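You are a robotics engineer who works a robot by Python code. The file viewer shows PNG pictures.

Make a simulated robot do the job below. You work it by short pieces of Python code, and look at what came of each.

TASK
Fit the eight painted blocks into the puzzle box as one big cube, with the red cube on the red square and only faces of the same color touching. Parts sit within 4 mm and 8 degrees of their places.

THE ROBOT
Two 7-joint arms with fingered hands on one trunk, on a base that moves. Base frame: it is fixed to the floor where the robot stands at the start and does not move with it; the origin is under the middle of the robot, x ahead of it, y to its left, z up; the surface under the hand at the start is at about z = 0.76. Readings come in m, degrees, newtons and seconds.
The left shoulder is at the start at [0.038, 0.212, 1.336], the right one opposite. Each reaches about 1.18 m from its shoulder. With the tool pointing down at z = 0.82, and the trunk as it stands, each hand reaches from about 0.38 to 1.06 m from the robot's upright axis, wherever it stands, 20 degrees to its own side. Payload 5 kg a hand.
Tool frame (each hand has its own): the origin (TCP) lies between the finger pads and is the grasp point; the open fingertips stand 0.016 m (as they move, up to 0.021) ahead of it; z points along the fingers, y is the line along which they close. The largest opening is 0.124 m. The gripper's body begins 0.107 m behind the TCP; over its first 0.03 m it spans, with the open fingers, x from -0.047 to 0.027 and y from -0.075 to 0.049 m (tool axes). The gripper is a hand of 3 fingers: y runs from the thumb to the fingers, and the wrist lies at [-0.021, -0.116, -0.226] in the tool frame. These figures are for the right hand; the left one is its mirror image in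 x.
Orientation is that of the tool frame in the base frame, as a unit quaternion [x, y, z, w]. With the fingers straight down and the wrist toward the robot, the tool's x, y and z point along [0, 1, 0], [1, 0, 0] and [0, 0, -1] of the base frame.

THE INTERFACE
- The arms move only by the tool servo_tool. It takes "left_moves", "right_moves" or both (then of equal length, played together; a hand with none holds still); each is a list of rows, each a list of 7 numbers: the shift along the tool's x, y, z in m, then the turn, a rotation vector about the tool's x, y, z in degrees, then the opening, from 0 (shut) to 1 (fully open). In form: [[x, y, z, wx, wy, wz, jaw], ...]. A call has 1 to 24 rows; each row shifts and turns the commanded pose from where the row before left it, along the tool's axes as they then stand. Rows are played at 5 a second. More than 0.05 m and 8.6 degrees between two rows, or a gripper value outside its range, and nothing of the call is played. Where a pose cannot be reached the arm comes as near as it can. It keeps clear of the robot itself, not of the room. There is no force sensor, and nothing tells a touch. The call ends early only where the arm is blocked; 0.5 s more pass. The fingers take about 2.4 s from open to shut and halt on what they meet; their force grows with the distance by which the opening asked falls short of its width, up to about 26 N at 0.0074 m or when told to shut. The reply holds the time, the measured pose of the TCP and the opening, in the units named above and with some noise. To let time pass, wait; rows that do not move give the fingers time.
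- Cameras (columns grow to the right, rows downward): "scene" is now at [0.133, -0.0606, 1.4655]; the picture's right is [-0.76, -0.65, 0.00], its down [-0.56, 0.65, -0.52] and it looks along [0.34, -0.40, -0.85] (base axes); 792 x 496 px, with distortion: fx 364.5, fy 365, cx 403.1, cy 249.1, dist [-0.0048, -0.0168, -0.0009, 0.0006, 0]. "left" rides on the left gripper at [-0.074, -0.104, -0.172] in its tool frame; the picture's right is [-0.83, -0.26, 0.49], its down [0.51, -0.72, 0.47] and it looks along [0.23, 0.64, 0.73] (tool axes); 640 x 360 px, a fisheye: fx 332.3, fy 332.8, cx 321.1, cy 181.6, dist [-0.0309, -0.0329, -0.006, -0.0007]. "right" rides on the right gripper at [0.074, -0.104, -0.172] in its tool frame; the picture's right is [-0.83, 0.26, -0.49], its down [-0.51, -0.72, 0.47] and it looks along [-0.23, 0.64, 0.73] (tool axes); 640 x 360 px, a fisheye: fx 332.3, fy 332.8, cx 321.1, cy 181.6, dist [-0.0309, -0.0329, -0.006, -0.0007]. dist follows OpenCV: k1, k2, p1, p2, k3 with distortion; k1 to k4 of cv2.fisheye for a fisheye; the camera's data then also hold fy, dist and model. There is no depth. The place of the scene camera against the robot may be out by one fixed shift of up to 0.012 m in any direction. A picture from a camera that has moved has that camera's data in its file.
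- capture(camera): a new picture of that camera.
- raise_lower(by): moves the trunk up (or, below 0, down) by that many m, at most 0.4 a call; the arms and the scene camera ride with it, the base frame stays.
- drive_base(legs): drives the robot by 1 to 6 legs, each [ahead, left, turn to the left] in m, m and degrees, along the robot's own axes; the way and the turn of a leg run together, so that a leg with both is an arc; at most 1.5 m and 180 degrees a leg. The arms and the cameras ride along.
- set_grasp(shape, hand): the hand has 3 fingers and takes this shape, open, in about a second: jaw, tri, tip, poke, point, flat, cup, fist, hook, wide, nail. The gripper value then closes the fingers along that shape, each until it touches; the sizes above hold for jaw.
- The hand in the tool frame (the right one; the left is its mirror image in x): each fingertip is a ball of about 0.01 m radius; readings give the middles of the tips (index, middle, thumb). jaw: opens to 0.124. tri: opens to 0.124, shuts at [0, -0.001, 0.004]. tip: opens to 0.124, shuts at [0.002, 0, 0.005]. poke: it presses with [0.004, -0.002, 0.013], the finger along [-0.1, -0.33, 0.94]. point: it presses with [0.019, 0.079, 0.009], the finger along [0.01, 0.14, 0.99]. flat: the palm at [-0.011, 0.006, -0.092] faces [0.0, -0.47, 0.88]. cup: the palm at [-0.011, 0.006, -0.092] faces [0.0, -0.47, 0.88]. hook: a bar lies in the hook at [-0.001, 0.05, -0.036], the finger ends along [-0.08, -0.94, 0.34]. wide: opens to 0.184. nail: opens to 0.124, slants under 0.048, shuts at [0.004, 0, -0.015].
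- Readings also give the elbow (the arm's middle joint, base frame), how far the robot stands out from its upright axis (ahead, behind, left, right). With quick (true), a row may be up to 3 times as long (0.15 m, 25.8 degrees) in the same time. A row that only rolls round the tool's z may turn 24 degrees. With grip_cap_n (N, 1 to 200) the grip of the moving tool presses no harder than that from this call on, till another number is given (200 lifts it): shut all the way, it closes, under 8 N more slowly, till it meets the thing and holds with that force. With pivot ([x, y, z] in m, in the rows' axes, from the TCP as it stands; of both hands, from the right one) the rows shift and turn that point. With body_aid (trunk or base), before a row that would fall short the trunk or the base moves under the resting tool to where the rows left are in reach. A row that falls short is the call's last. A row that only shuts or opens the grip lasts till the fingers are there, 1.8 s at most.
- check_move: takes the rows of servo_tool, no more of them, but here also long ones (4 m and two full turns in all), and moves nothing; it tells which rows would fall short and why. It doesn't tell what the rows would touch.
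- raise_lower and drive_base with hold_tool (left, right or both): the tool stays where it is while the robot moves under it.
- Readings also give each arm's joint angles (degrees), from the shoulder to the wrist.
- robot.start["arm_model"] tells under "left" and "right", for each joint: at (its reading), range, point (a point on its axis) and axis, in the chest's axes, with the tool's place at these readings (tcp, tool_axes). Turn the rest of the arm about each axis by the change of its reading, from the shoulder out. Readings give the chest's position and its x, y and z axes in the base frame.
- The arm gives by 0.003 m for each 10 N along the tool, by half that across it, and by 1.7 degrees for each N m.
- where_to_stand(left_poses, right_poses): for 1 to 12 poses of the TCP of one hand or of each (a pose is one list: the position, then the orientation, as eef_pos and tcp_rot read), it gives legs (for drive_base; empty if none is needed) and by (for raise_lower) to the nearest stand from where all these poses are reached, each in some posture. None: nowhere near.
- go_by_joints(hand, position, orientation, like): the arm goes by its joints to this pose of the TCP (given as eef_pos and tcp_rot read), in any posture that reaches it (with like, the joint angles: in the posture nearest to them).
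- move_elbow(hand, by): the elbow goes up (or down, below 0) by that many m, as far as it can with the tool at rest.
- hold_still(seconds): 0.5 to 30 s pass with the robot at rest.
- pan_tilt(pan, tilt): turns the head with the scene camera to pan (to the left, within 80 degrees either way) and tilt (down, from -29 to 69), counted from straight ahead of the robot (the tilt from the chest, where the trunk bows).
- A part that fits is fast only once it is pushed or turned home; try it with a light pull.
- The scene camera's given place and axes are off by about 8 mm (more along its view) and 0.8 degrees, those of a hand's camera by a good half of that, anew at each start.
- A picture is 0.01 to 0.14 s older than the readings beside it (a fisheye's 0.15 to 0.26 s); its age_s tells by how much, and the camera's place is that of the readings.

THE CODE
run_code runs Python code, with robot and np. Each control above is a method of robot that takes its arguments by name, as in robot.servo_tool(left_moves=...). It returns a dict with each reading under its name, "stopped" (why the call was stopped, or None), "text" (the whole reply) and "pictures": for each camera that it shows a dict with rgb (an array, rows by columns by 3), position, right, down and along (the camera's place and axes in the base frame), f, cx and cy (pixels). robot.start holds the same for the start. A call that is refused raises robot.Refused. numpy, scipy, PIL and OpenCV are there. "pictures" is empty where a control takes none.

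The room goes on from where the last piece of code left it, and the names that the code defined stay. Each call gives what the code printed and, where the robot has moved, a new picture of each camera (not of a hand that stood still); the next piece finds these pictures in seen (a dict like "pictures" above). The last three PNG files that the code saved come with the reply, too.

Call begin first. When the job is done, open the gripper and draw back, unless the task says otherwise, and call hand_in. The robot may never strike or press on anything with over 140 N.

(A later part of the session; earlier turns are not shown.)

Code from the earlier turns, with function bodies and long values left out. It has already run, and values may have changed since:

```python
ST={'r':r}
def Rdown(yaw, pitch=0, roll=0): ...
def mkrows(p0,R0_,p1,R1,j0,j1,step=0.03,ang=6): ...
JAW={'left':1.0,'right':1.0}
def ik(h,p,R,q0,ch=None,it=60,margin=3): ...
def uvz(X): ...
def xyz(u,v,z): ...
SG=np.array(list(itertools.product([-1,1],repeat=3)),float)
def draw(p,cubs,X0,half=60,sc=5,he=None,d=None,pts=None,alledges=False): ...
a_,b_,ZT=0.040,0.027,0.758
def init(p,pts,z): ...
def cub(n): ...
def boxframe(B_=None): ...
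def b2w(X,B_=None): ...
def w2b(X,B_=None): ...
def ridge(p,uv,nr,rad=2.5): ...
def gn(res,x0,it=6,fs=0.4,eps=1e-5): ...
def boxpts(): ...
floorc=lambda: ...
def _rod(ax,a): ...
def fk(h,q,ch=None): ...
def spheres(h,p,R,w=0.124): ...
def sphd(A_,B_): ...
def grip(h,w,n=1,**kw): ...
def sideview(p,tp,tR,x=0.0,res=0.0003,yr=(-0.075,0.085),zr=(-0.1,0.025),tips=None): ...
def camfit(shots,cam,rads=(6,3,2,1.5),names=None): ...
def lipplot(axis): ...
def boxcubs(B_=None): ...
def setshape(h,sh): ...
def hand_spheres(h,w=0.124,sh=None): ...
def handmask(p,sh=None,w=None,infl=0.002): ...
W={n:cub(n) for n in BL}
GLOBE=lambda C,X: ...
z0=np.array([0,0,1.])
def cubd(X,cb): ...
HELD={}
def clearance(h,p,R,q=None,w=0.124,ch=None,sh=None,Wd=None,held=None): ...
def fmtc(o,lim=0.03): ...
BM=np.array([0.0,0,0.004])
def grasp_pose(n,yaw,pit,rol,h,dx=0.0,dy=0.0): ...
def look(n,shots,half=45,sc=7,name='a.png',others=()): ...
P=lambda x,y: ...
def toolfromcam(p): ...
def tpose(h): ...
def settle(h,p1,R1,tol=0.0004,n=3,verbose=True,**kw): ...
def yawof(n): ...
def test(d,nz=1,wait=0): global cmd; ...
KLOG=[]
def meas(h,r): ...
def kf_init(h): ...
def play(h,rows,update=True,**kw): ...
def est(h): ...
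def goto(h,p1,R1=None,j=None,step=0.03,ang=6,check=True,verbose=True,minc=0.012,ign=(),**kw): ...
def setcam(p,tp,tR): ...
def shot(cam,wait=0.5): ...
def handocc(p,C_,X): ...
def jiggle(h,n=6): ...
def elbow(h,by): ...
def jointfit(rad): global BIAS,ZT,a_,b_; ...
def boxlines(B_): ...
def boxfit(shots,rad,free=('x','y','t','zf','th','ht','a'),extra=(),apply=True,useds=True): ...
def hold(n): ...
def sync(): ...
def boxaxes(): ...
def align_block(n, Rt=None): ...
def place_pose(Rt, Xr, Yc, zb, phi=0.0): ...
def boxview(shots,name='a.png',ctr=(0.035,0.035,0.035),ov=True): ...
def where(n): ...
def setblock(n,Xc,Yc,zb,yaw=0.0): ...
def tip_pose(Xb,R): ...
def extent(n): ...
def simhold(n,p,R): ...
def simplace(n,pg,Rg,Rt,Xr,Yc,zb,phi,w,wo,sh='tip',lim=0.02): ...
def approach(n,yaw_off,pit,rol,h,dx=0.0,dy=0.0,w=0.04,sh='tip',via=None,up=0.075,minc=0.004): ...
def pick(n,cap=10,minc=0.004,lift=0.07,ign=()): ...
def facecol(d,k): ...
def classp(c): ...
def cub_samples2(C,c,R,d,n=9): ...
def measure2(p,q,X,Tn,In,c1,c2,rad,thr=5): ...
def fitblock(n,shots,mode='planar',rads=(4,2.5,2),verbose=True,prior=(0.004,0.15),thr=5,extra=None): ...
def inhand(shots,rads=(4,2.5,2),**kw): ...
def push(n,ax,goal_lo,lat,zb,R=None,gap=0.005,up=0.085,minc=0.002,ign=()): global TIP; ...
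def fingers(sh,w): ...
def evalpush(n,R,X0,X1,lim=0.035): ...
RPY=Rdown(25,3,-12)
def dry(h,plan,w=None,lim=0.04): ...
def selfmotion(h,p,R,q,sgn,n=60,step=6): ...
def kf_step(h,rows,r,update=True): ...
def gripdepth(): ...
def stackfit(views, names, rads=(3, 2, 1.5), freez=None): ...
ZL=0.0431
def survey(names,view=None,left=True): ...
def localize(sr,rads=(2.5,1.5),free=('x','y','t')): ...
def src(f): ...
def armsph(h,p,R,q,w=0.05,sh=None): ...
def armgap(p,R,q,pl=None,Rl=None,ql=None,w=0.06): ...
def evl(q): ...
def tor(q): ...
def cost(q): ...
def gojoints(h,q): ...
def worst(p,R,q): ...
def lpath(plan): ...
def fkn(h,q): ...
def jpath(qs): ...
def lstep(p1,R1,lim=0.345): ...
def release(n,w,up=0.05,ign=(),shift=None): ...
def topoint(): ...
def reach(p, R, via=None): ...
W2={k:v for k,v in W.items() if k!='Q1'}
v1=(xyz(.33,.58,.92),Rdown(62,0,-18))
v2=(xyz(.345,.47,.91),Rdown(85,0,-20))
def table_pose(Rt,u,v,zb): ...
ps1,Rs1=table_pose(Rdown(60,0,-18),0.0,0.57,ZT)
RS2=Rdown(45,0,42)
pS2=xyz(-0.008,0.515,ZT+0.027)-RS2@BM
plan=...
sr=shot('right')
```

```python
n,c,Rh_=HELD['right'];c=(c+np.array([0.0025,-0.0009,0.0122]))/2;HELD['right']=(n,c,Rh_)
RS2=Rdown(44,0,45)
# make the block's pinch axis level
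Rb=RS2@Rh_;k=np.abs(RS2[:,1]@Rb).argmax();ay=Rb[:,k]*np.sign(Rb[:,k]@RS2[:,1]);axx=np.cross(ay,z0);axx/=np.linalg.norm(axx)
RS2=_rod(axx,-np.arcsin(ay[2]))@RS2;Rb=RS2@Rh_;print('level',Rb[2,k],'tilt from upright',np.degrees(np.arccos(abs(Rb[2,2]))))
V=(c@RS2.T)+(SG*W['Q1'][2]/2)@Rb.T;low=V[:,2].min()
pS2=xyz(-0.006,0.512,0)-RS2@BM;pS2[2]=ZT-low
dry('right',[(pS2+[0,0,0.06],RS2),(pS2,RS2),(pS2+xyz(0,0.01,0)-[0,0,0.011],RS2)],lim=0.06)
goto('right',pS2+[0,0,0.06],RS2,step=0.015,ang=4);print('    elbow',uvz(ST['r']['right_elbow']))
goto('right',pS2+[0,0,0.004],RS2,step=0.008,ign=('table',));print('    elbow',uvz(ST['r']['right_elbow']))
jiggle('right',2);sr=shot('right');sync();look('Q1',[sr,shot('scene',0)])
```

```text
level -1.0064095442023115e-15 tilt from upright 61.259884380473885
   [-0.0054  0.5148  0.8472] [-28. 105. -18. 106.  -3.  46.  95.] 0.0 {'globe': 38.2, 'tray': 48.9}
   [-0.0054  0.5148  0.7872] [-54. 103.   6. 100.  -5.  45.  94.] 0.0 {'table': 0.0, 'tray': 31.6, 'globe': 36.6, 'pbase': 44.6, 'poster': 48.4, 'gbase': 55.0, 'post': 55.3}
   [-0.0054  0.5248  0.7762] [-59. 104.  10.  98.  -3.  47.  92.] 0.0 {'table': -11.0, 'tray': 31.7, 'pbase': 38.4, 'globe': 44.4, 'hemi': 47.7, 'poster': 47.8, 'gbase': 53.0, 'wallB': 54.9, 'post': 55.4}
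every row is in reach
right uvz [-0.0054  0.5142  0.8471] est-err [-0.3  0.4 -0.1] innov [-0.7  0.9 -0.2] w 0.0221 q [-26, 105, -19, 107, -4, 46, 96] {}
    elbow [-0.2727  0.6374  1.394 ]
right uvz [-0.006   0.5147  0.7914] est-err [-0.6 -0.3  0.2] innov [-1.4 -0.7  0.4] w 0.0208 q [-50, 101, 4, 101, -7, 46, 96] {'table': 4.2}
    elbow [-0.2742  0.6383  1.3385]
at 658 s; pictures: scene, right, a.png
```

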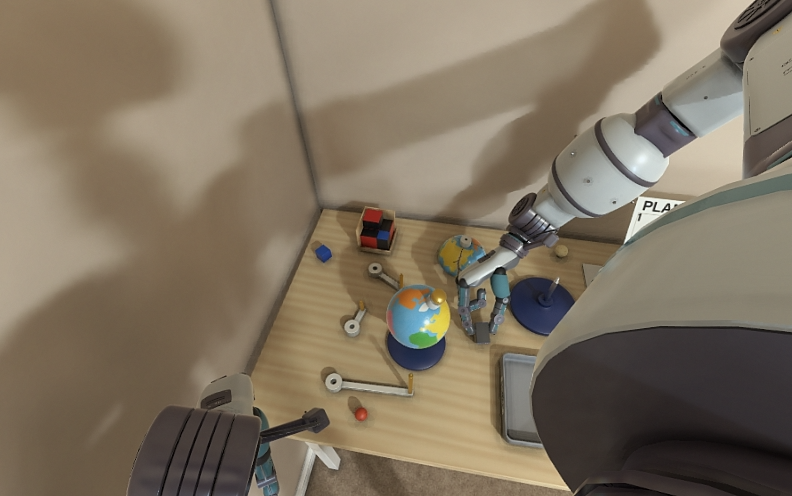

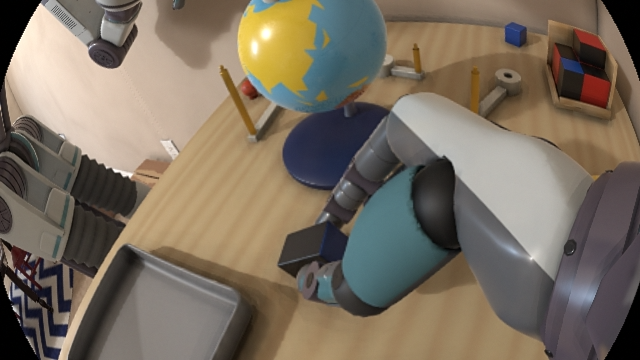

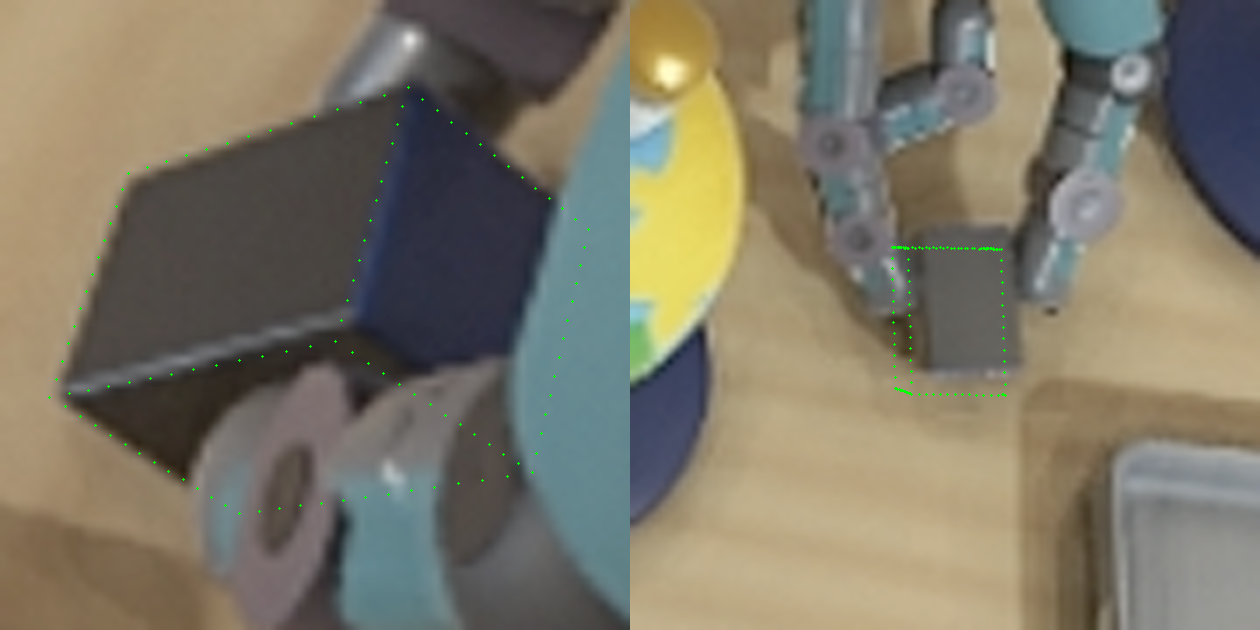

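```python
inhand([sr],rads=(6,4,2.5,2),prior=(0.004,0.3));look('Q1',[sr])
p,R=est('right');c,Rb,d=W['Q1'];V=c+(SG*d/2)@Rb.T;i=np.argsort(V[:,2]);print('low corners',uvz(V[i[:2]]),'tilt',np.degrees(np.arccos(abs(Rb[2,2]))))
ft=np.array(ST['r']['right_fingertips'])@R.T+p;print(ST['r']['right_fingertips'],ST['r']['right_width']);print('tips in block',np.round((ft[[0,2]]-c)@Rb*1e3,1));print(np.round(Rb,2))
```

```text
fit Q1 n [42] med 0.08 shift mm [ 0.5  0.  -0.2] rot [-1.8  1.1  1.9] sd [0.08 0.58 0.78 0.27 0.32 0.38]
  in tool [ 2.5 -1.  11.3] up vec (deg) U,V [ -3.6 -27.8] off pinch middle mm 0.2
low corners [[ 0.0015  0.4919  0.7628]
 [-0.0249  0.4971  0.7638]] tilt 60.77040585599844
[[0.0015, 0.0198, 0.006], [-0.0115, -0.0029, -0.0709], [-0.0004, -0.0234, 0.0031]] 0.0208
tips in block [[  0.2  20.6   5.8]
 [ -0.2 -22.6   8.1]]
[[ 0.33  0.69  0.64]
 [-0.36  0.72 -0.59]
 [-0.87 -0.04  0.49]]
at 658 s; pictures: a.png
```

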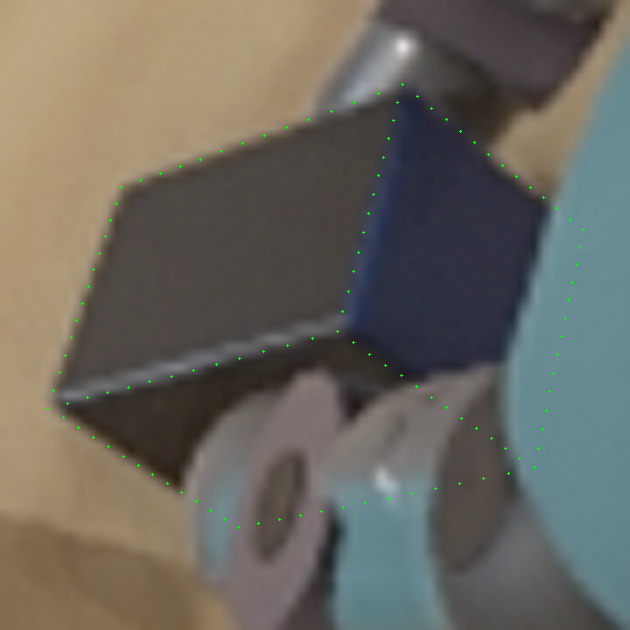

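```python
p,R=est('right');E0=V[i[:2]].mean(0);dzl=E0[2]-ZT;ax=np.cross(z0,Rb[:,2]);ax/=np.linalg.norm(ax);Pm=ft[[0,2]].mean(0)
pc=p-[0,0,dzl];E1=E0-[0,0,dzl];P1=Pm-[0,0,dzl]
def arcp(a): return pc+_rod(ax,np.radians(a))@(P1-E1)-(P1-E1)
print([uvz(arcp(a)) for a in(0,14,27)]);print(fmtc(clearance('right',arcp(27),R,ST['r']['right_joint angles'],0.035,held=False,Wd=W2)))
goto('right',pc,R,step=0.002,ign=('table',),verbose=False)
grip('right',0,2,grip_cap_n=4);print(ST['r']['right_width'])
def relmove(p1):
    p0,Rc=est('right');return mkrows(p0,Rc,p1,Rc,JAW['right'],JAW['right'],0.0015,4)
for a in(7,14): play('right',relmove(arcp(a)))
print(ST['r']['right_width'],np.round(KLOG[-1][1]*1e3,1))
T_=_rod(ax,np.radians(14));cq,Rq=c-[0,0,dzl],Rb;W['Q1']=(E1+T_@(cq-E1),T_@Rq,d);hold('Q1')
sr=shot('right');look('Q1',[sr,shot('scene',0)])
```

```text
[array([-0.0059,  0.5149,  0.7875]), array([-0.0047,  0.5204,  0.7825]), array([-0.0038,  0.5243,  0.7768])]
{'table': 4.3}
0.0203
0.0204 [-0.8  0.3  0.3]
at 662 s; pictures: scene, right, a.png
```

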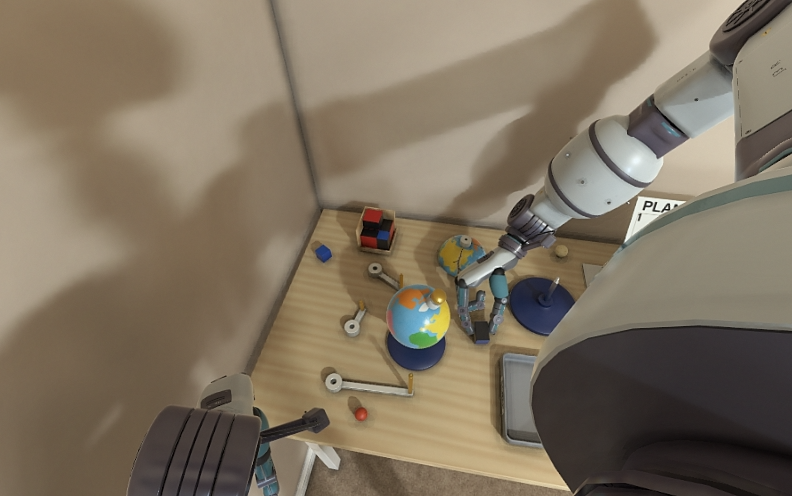

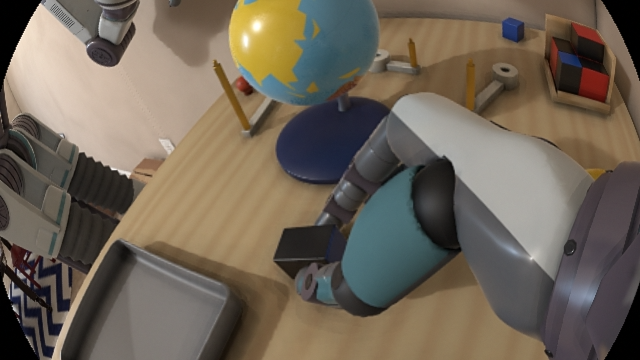

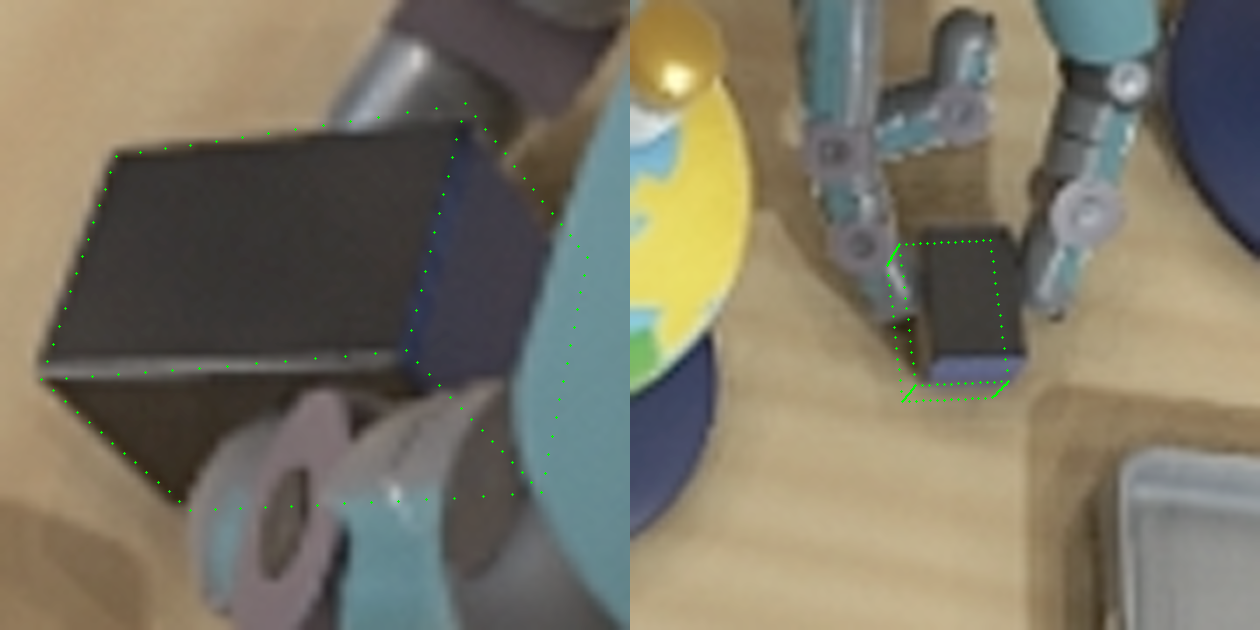

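```python
for a in(20,25.5): play('right',relmove(arcp(a)))
T_=_rod(ax,np.radians(29.2));Rn=T_@Rq;cn=E1+T_@(cq-E1)
# describe the lying block with z up: axes (long, across, up)
lg=Rn[:,2].copy();lg[2]=0;lg/=np.linalg.norm(lg);Rn=np.stack([lg,np.cross(z0,lg),z0],1);cn[2]=ZT+0.01345
HELD.pop('right');W['Q1']=(cn,Rn,np.array([0.0412,0.0269,0.0269]))
grip('right',0.042,3,grip_cap_n=9)
p,R=est('right');goto('right',p+[0,0,0.02],R,step=0.005,minc=0.002,ign=('Q1',),verbose=False)
goto('right',p+[0,0,0.05],R,step=0.012,minc=0.002,ign=('Q1',),verbose=False)
print(yawof('Q1'),uvz(W['Q1'][0]))
pg,Rg=grasp_pose('Q1',yawof('Q1')+90,0,-10,ZT+0.018,0.005)
dry('right',[(pg+[0,0,0.05],Rg),(pg,Rg)],lim=0.05)
sr=shot('right');fitblock('Q1',[sr]);look('Q1',[sr,shot('scene',0)])
```

```text
-42.68918957069429 [-0.0067  0.5145  0.773 ]
   [-0.0079  0.5089  0.8315] [ 51. 104. -95. 134. -12. -10.  56.] 0.0001 {'globe': 20.4, 'Q1': 32.4, 'knob': 39.3, 'tray': 47.0}
   [-0.0079  0.5089  0.7815] [  61.   99. -107.  129.  -23.  -11.   64.] 0.0002 {'Q1': 7.8, 'table': 8.1, 'globe': 19.8, 'tray': 24.9, 'pbase': 39.3, 'knob': 40.6, 'gbase': 42.9}
every row is in reach
 fit Q1 n [17] med 0.11 shift mm [-1.7  2.4  0. ] rot [ 0.   0.  -1.1] sd [0.14 0.13 0.77]
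at 669 s; pictures: scene, right, a.png
```

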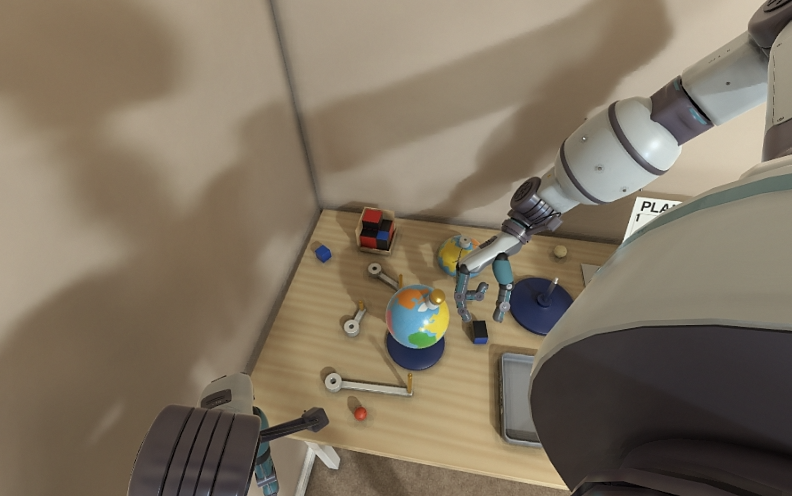

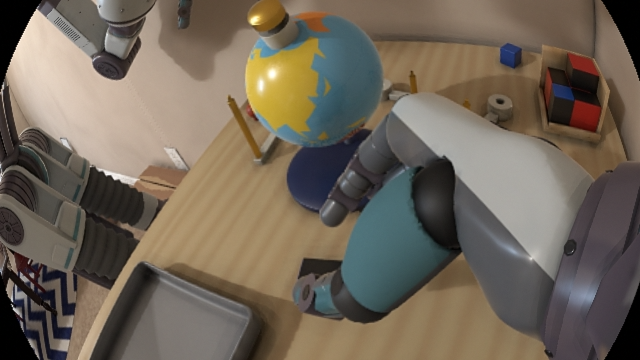

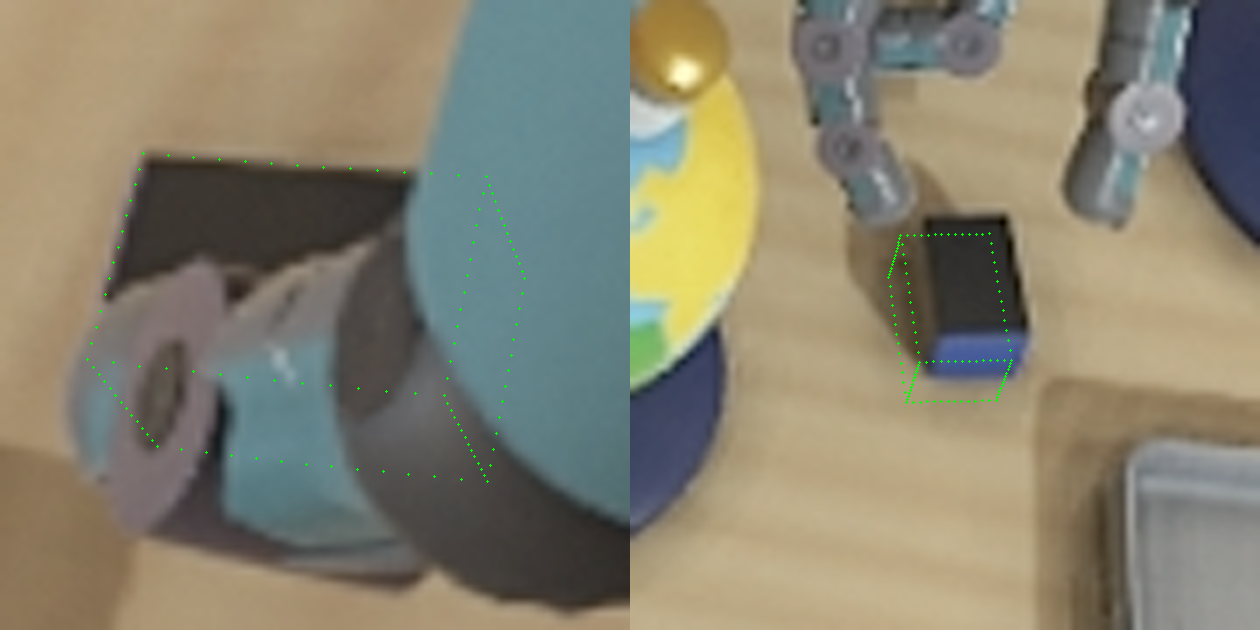

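```python
qr_box=np.array([-42.,117,8,110,11,-17,79]);qr=qr_box
for pit,rol,dx in((0,-10,0.005),(-5,-10,0.005),(-5,-10,0.007),(-5,-6,0.006)):
    pg,Rg=grasp_pose('Q1',yawof('Q1')+90,pit,rol,ZT+0.018,dx)
    q,e=ik('right',pg,Rg,[40,100,-85,129,-20,-10,60]);o=clearance('right',pg,Rg,q,0.042,sh='tip');print(pit,rol,dx,fmtc(o,0.035))
    for Y0 in(0.030,0.033): simplace('Q1',pg,Rg,Rdown(34,pit,rol),0.0445+0.0269,Y0+0.0206,ZL,0,0.0269,0.034,lim=0.03)
```

```text
0 -10 0.005 {'Q1': 7.5, 'table': 8.1, 'tray': 21.5, 'globe': 23.6}
    place [-48. 118.  16. 106.   7. -10.  78.] 0.0 {'Q2': -0.0, 'Pa': -0.0, 'F': 2.8, 'R': 3.2, 'Pb': 3.2, 'boxL': 13.8, 'boxF': 30.0} | open {'F': 5.6, 'Pb': 7.9, 'boxL': 10.1, 'Q2': 11.3, 'R': 13.6, 'Pa': 16.2}
    place [-48. 118.  16. 107.   7. -11.  78.] 0.0 {'Q2': -0.0, 'Pa': -0.0, 'F': 2.8, 'Pb': 3.2, 'R': 3.2, 'boxL': 13.8} | open {'Pb': 7.9, 'F': 8.6, 'boxL': 10.1, 'Q2': 11.3, 'R': 15.6}
-5 -10 0.005 {'table': 6.3, 'Q1': 7.5, 'tray': 20.5, 'globe': 28.1}
    place [-52. 111.  24. 106.   1. -10.  78.] 0.0 {'Q2': -0.0, 'Pa': -0.0, 'F': 2.8, 'R': 3.2, 'Pb': 3.2, 'boxL': 16.2, 'boxF': 30.0} | open {'F': 5.6, 'Pb': 10.3, 'Q2': 12.6, 'boxL': 12.7, 'R': 15.4, 'Pa': 17.1}
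    place [-52. 111.  24. 107.   1. -10.  78.] 0.0 {'Q2': -0.0, 'Pa': -0.0, 'F': 2.8, 'Pb': 3.2, 'R': 3.2, 'boxL': 16.2} | open {'F': 8.6, 'Pb': 10.3, 'Q2': 12.5, 'boxL': 12.7, 'R': 17.3}
-5 -10 0.007 {'table': 6.3, 'Q1': 7.5, 'tray': 18.5, 'globe': 28.3}
    place [-52. 111.  24. 107.   1. -10.  78.] 0.0 {'Q2': -0.0, 'Pa': -0.0, 'F': 2.8, 'R': 3.2, 'Pb': 3.2, 'boxL': 16.2, 'boxF': 30.0} | open {'F': 7.6, 'Pb': 10.3, 'Q2': 12.6, 'boxL': 12.7, 'R': 16.6}
    place [-52. 111.  24. 107.   1. -10.  78.] 0.0 {'Q2': -0.0, 'Pa': -0.0, 'F': 2.8, 'Pb': 3.2, 'R': 3.2, 'boxL': 16.2} | open {'Pb': 10.3, 'F': 10.6, 'Q2': 12.5, 'boxL': 12.7}
-5 -6 0.006 {'table': 6.3, 'Q1': 7.5, 'tray': 20.8, 'globe': 27.8}
    place [-52. 112.  23. 105.   4.  -5.  79.] 0.0 {'Q2': -0.0, 'Pa': -0.0, 'F': 2.8, 'R': 3.2, 'Pb': 3.2, 'boxL': 16.4, 'boxF': 30.0} | open {'F': 6.6, 'Pb': 10.4, 'Q2': 12.6, 'boxL': 12.9, 'R': 16.1, 'Pa': 17.6}
    place [-52. 112.  23. 105.   4.  -5.  79.] 0.0 {'Q2': -0.0, 'Pa': -0.0, 'F': 2.8, 'Pb': 3.2, 'R': 3.2, 'boxL': 16.4} | open {'F': 9.6, 'Pb': 10.4, 'Q2': 12.5, 'boxL': 12.9}
at 669 s; pictures: none, as the robot has not moved
```

```python
p,R=est('right')
Rm=Rdown(44,-3,18);sr=approach('Q1',90,-3,-10,ZT+0.018,dx=0.005,w=0.043,via=[(xyz(-.012,.52,.85),Rm)],up=0.06)
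print(uvz(ST['r']['right_elbow']))
```

```text
right uvz [-0.0078  0.5054  0.8418] est-err [-0.2  0.6  0.4] innov [-0.4  1.6  0.9] w 0.0426 q [72, 107, -113, 135, 7, -7, 35] {}
right uvz [-0.0082  0.5064  0.8167] est-err [ 0.1 -0.4  0.2] innov [ 0.2 -1.2  0.7] w 0.0426 q [80, 105, -122, 132, 2, -7, 36] {}
 fit Q1 n [74] med 0.18 shift mm [ 0.3 -0.8  0. ] rot [0.  0.  0.1] sd [0.1  0.07 0.25]
[-0.4395  0.5235  1.3618]
at 677 s; pictures: scene, right, a.png
```

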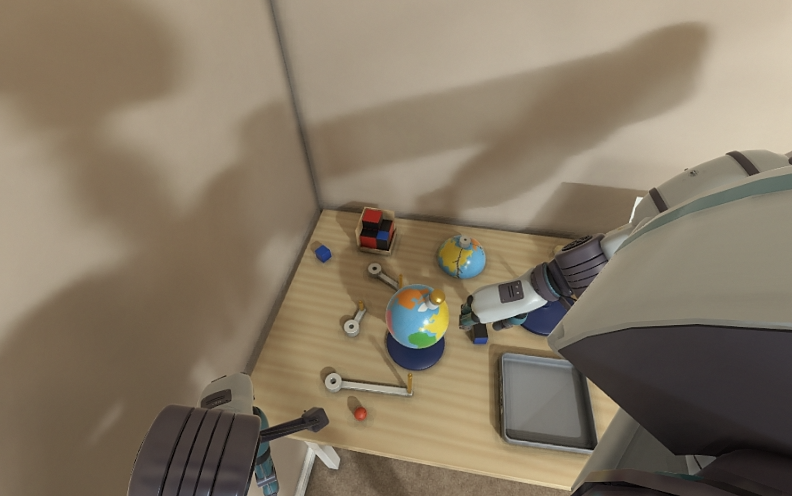

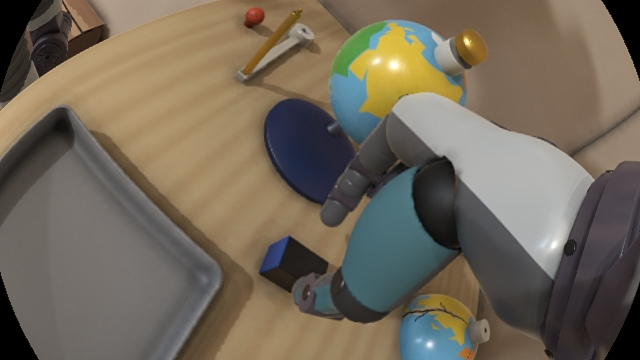

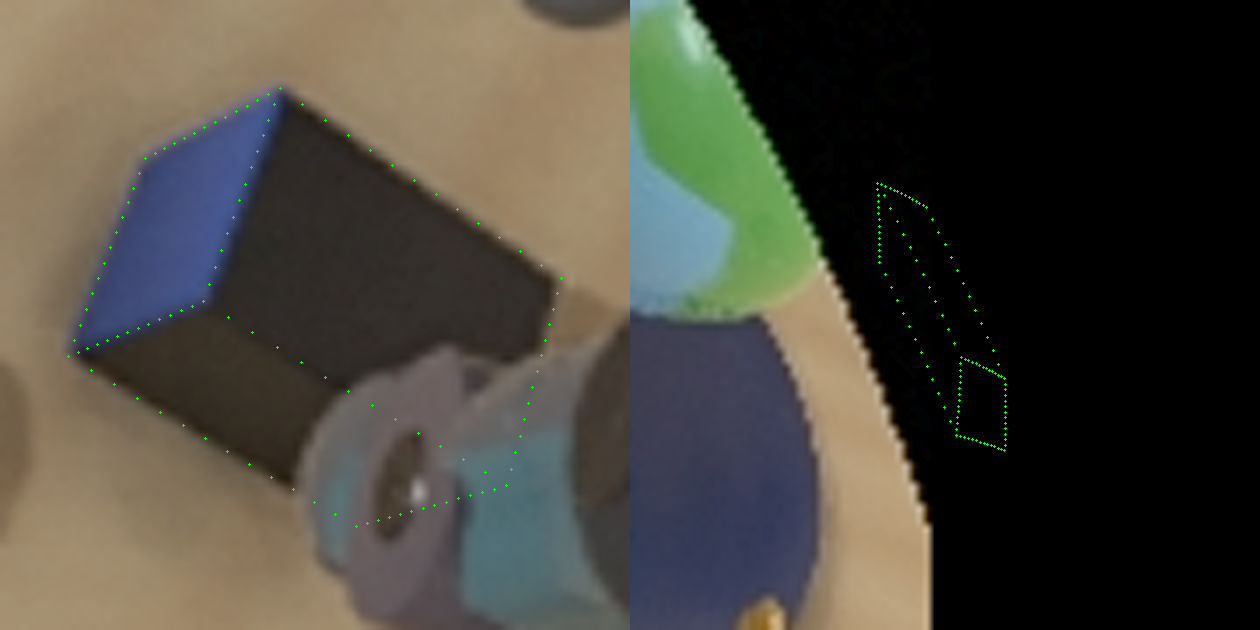

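```python
sr=pick('Q1',cap=10,lift=0.08);gripdepth()
RtQ=Rdown(34,-3,-10)
ph,Rh=place_pose(RtQ,0.0447+0.0269,0.031+0.0206,0.085)
plan=[(xyz(-.02,.60,.90),Rdown(40,-3,-4)),(xyz(.05,.64,.92),Rdown(37,-4,-4)),(xyz(.12,.68,.92),Rdown(30,0,-8)),(ph,Rh)]
dry('right',plan)
```

```text
right uvz [-0.0084  0.5069  0.7812] est-err [-0.1 -0.1 -0.2] innov [-0.4 -0.3 -1.1] w 0.0426 q [96, 104, -139, 129, -4, -7, 41] {'table': 7.1, 'Q1': 7.9}
width 0.0237 [[0.0028, 0.0221, 0.0043], [-0.0117, -0.004, -0.0669], [0.0002, -0.0211, 0.0042]]
right uvz [-0.0082  0.5067  0.861 ] est-err [-0.1  0.1 -0.4] innov [-0.3  0.4 -1.4] w 0.0237 q [68, 109, -107, 136, 8, -7, 34] {}
 fit Q1 n [44] med 0.10 shift mm [0.3 1.3 1.1] rot [1.  1.1 1.5] sd [0.56 0.14 0.64 0.39 0.4  0.32]
  in tool [-3.7  1.1  8. ] up vec (deg) U,V [0.4 1.4] off pinch middle mm -0.2
  index, thumb centre under top (mm) [10.  11.7]
   [-0.02  0.6   0.9 ] [ 36. 113. -75. 127.  19.   7.  42.] 0.0 {}
   [0.05 0.64 0.92] [ 22. 111. -54. 124.  21.   5.  51.] 0.0 {}
   [0.12 0.68 0.92] [ -1. 111. -26. 122.  27.  -9.  55.] 0.0 {}
   [0.2429 0.7148 0.8731] [-44. 110.  19. 110.  24. -14.  56.] 0.0 {'F': 15.3, 'boxF': 34.2}
every row is in reach
at 684 s; pictures: scene, right, a.png
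```

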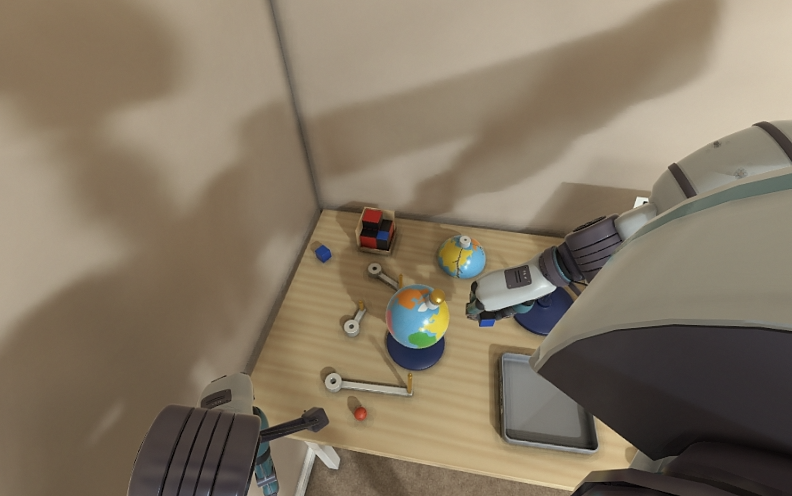

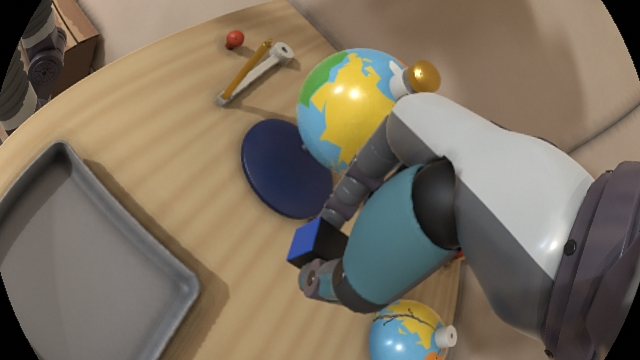

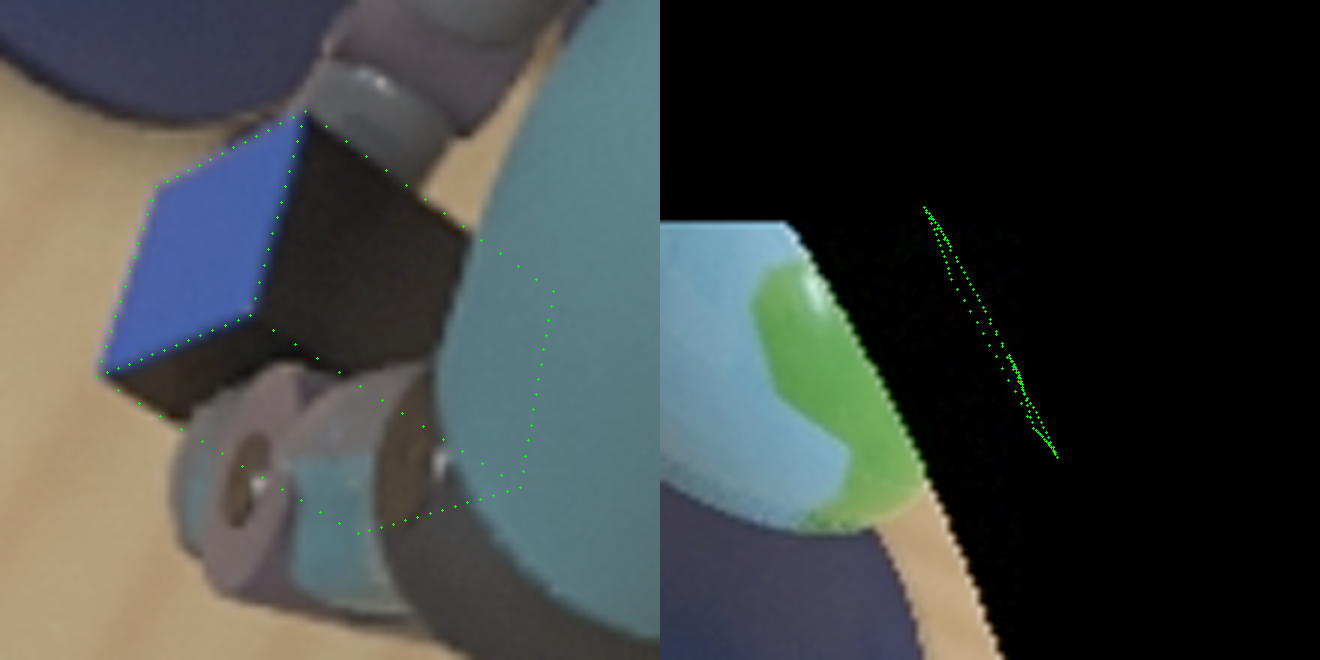

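```python
for p_,R_ in plan:
    goto('right',p_,R_,step=0.02,ang=4,minc=0.008);print('    elbow',uvz(ST['r']['right_elbow']))
jiggle('right',6);sr=shot('right');inhand([sr]);localize(sr);sync();where('Q1');where('F');boxview([sr]);gripdepth()
```

```text
right uvz [-0.0198  0.6     0.8998] est-err [ 0.2  0.1 -0.2] innov [ 0.4  0.2 -0.5] w 0.0238 q [36, 113, -74, 127, 19, 7, 42] {}
    elbow [-0.3864  0.5422  1.4865]
right uvz [0.0498 0.6401 0.9196] est-err [-0.1 -0.2 -0.4] innov [-0.1 -0.5 -1. ] w 0.0237 q [22, 112, -54, 124, 21, 5, 50] {}
    elbow [-0.3421  0.572   1.4853]
right uvz [0.12   0.6799 0.9202] est-err [-0.   0.1  0.2] innov [-0.1  0.1  0.4] w 0.0237 q [0, 111, -27, 122, 28, -9, 54] {}
    elbow [-0.2886  0.6084  1.4751]
right uvz [0.2425 0.7149 0.8733] est-err [-0.3 -0.4  0.2] innov [-0.6 -0.7  0.5] w 0.0237 q [-43, 110, 19, 111, 26, -14, 55] {'F': 15.6}
    elbow [-0.2046  0.655   1.3931]
 fit Q1 n [44] med 0.17 shift mm [-0.6  0.3  0.2] rot [0.5 0.8 0.3] sd [0.63 0.09 0.67 0.36 0.43 0.34]
  in tool [-3.2  0.7  7.6] up vec (deg) U,V [0.4 0.9] off pinch middle mm -0.7
 box d(mm,deg) {'x': -0.06, 'y': -0.04, 't': 0.04} med 0.04 [2.21 3.35 3.79] [0 0 1]
 box d(mm,deg) {'x': 0.01, 'y': 0.01, 't': 0.03} med 0.06 [2.21 3.35 3.79] [0 0 1]
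  Q1 centre [59.1 51.8 98.6] X [45.5 72.7] Y [31.  72.7] Z [ 84.7 112.5] yaw 0.2 tilt 1.0
  F centre [21.3 21.4 56.6] X [ 0.4 42.2] Y [ 0.5 42.2] Z [43.1 70. ] yaw -0.8 tilt 0.0
  index, thumb centre under top (mm) [10.2 11.8]
at 693 s; pictures: scene, right, a.png
```

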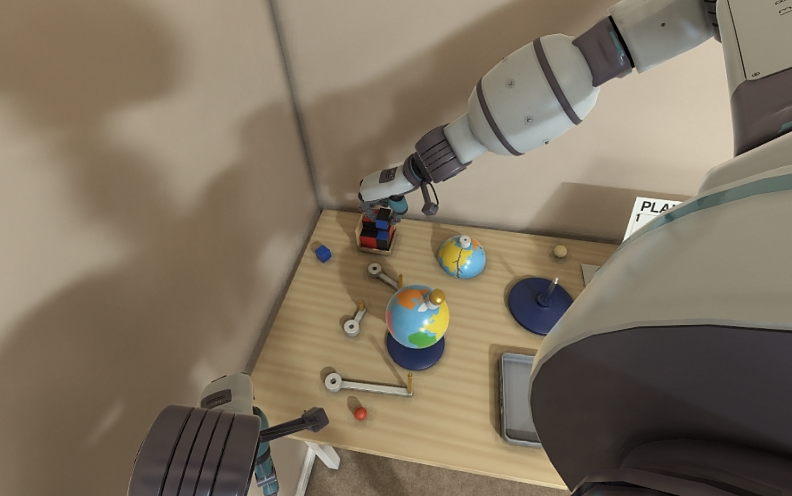

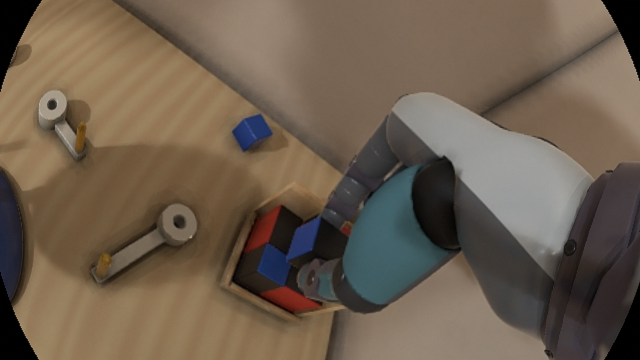

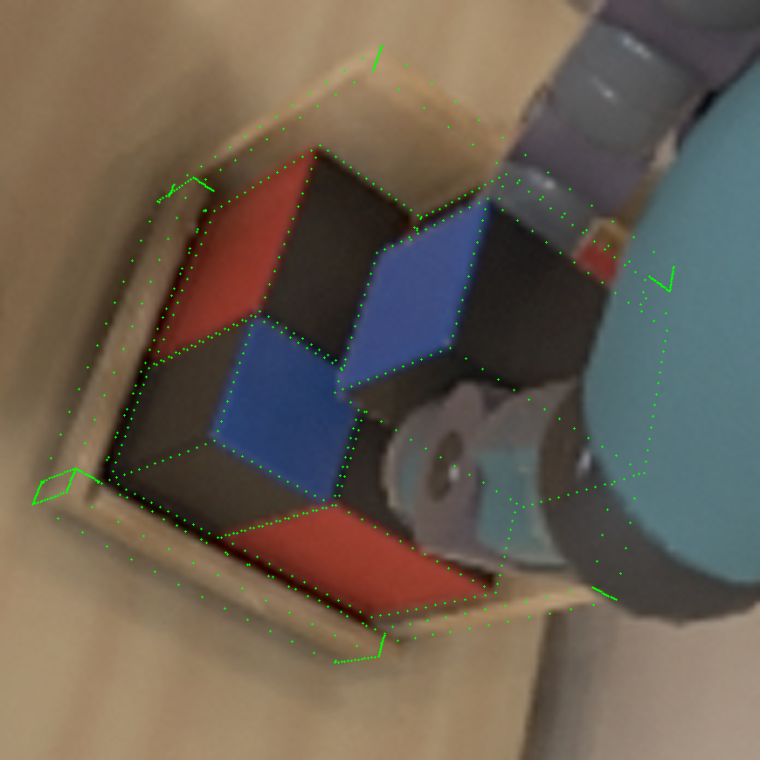

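```python
p1,R1=place_pose(RtQ,0.0452+0.0269,0.031+0.0206,ZL+0.005)
goto('right',p1,R1,step=0.005,minc=0.002);jiggle('right',4)
sr=shot('right');sync();where('Q1');boxview([sr,shot('scene',0)])
```

```text
right uvz [0.2427 0.7154 0.8359] est-err [ 0. -0.  0.] innov [ 0.1 -0.   0.2] w 0.0237 q [-56, 108, 30, 108, 18, -15, 59] {'F': 3.4, 'Pa': 5.0, 'Q2': 5.0, 'R': 6.4, 'Pb': 6.4}
  Q1 centre [58.6 51.4 61.9] X [45.1 72.1] Y [30.8 72.1] Z [48.4 75.3] yaw 0.1 tilt 0.1
at 697 s; pictures: scene, right, a.png
```

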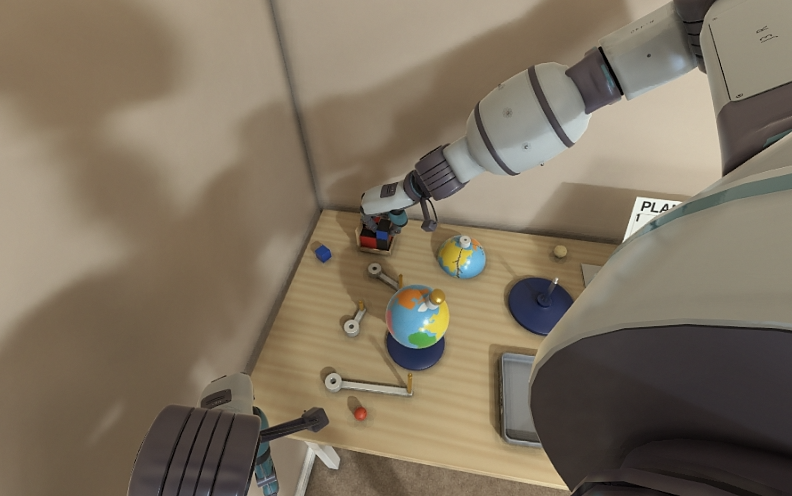

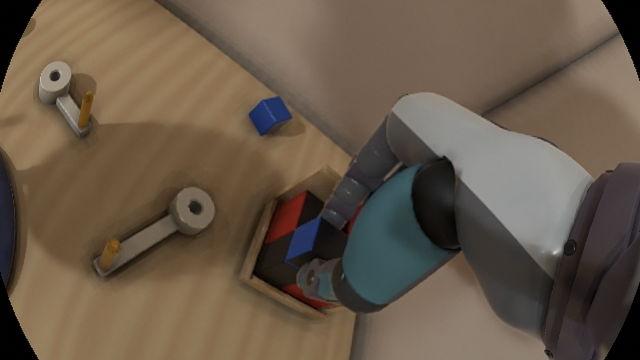

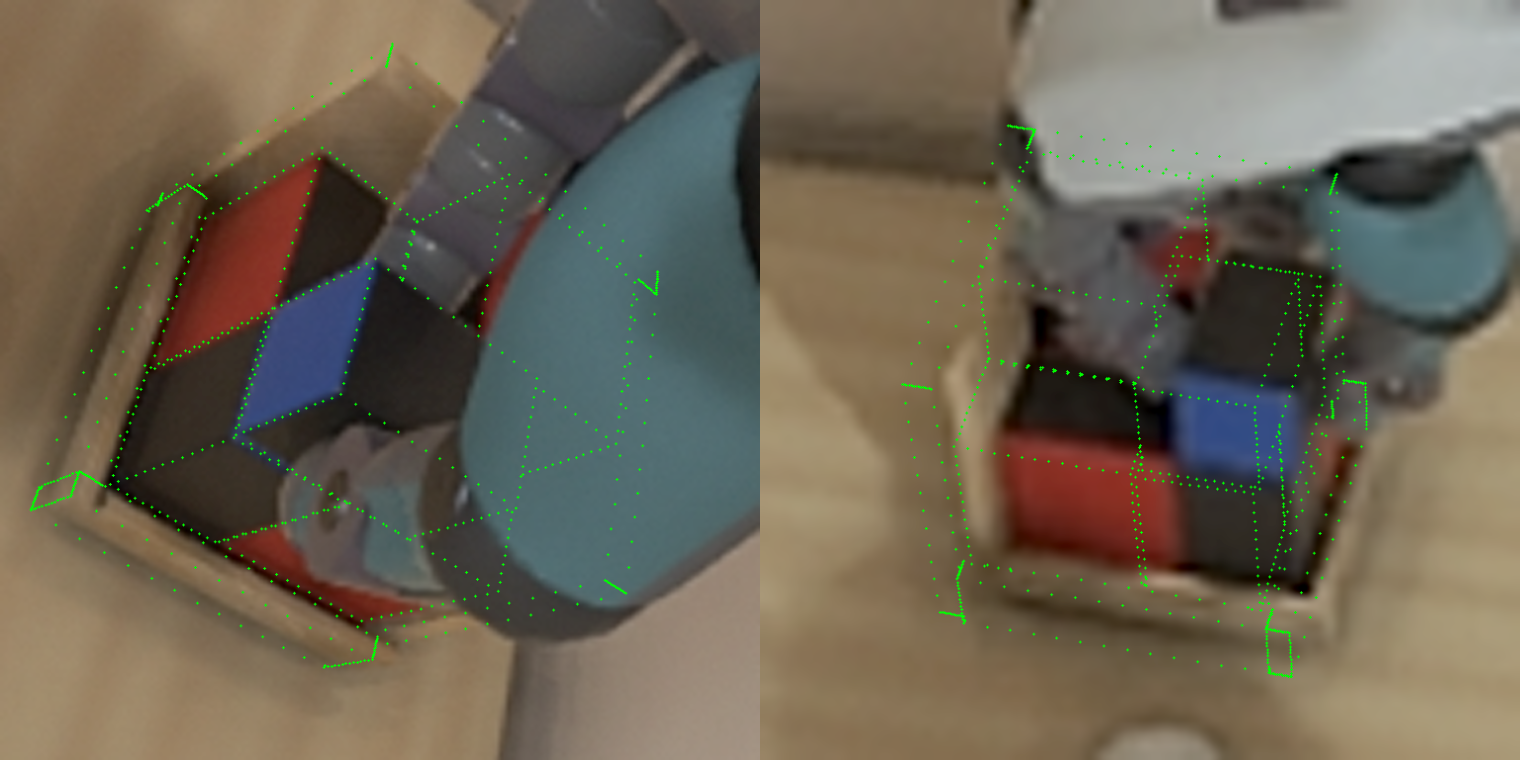

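```python
p,R=est('right');sync();dz=extent('Q1')[0][2]-ZL;print(dz)
goto('right',p-[0,0,dz],R,step=0.002,minc=0.002,ign=('R','Pa','Pb','Q2'))
release('Q1',0.033,0.06)
c=w2b(W['Q1'][0]);setblock('Q1',c[0],c[1],ZL)
sh=survey(['Q1','F'],left=False)
```

```text
0.005265638799947264
right uvz [0.2426 0.7155 0.8309] est-err [-0.1 -0.   0. ] innov [-1.  -0.2  0.2] w 0.0237 q [-58, 108, 31, 108, 17, -15, 60] {'Pa': 0.0, 'Q2': 0.1, 'F': 3.5, 'R': 4.0, 'Pb': 4.0, 'boxL': 18.8}
  opened 0.0326
 box d(mm,deg) {'x': 0.05, 'y': 0.21, 't': 0.03} med 0.15 [0.16 0.22 3.27] [0 0 1 1]
 box d(mm,deg) {'x': -0.03, 'y': -0.0, 't': 0.01} med 0.14 [0.15 0.21 3.14] [0 0 1 1]
  Q1 centre [58.9 50.8 56.5] X [45.  72.9] Y [29.9 71.7] Z [43.1 70. ] yaw -1.5 tilt 0.0
  F centre [21.3 21.2 56.6] X [ 0.5 42.1] Y [ 0.4 42. ] Z [43.1 70. ] yaw -0.6 tilt 0.0
at 708 s; pictures: scene, right, a.png
```

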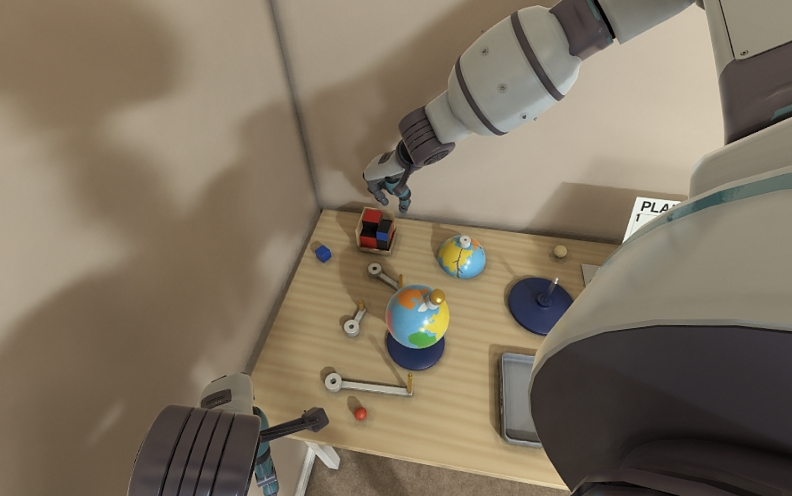

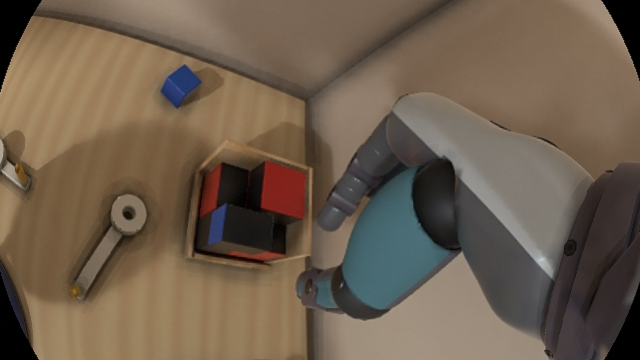

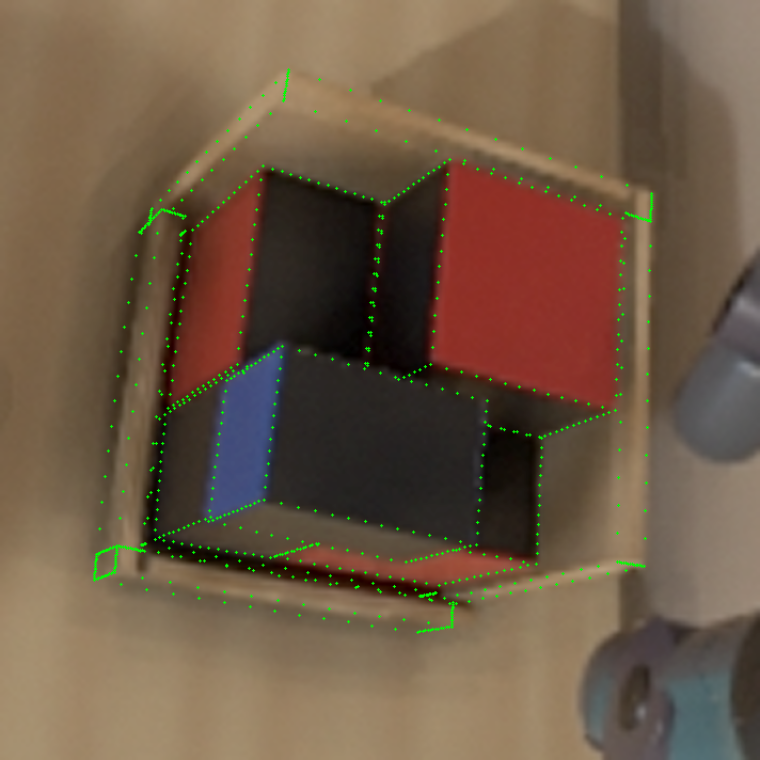

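```python
topoint();TIP=np.array(ST['r']['right_fingertips'][0]);qr=np.array(ST['r']['right_joint angles'])
print('Y',evalpush('Q1',RPY,[0.0615,0.087,0.0575],[0.0615,0.0505,0.0575]))
print('X',evalpush('Q1',RPY,[0.087,0.021,0.0575],[0.078,0.021,0.0575]))
s_=push('Q1','Y',0.014,0.0615,0.0575,R=RPY,gap=0.005,up=0.10)
sh=survey(['Q1'],left=False)
```

```text
[[0.0184, 0.0778, -0.0007], [-0.014, -0.0094, -0.0687], [0.0227, 0.0372, -0.0336]] 0.119
Y ([-40.0, 106.0, 12.0, 111.0, 27.0, -19.0, 53.0], np.float64(0.0), [{'Q2': 13.8, 'Pb': 21.6}, {'Q2': 4.8, 'Pa': 7.8, 'F': 12.8, 'Pb': 15.5, 'R': 17.2}], 'lead Y', array([8.1, 7. , 5.2]), 'X', array([7.2, 5.1, 1.2]))
X ([-36.0, 106.0, 7.0, 108.0, 30.0, -15.0, 50.0], np.float64(0.0), [{'Pa': 13.9, 'boxF': 17.2, 'Q2': 21.6}, {'Pa': 7.6, 'boxF': 13.3, 'Q2': 17.3, 'F': 27.0, 'R': 30.1}], 'lead Y', array([8.1, 7. , 5.2]), 'X', array([7.2, 5.1, 1.2]))
right uvz [0.1621 0.7115 0.8322] est-err [ 0.1 -0.2 -0.2] innov [ 0.3 -0.7 -0.9] w 0.119 q [-40, 105, 12, 113, 26, -21, 54] {'Q1': -15.5, 'Q2': 4.6, 'Pb': 15.0, 'Pa': 18.2}
  tip [ 0.0184  0.0773 -0.0006] [ 0.0184  0.0773 -0.0006] [0.0184, 0.0773, -0.0006]
 box d(mm,deg) {'x': -0.89, 'y': 0.37, 't': -0.04} med 0.07 [0.15 0.24 3.21] [0 0 1 1]
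 box d(mm,deg) {'x': 0.03, 'y': 0.0, 't': -0.03} med 0.08 [0.15 0.24 3.21] [0 0 1 1]
  Q1 centre [57.4 34.6 56.5] X [43.  71.8] Y [13.4 55.8] Z [43.1 70. ] yaw 2.7 tilt 0.0
at 726 s; pictures: scene, right, a.png
```

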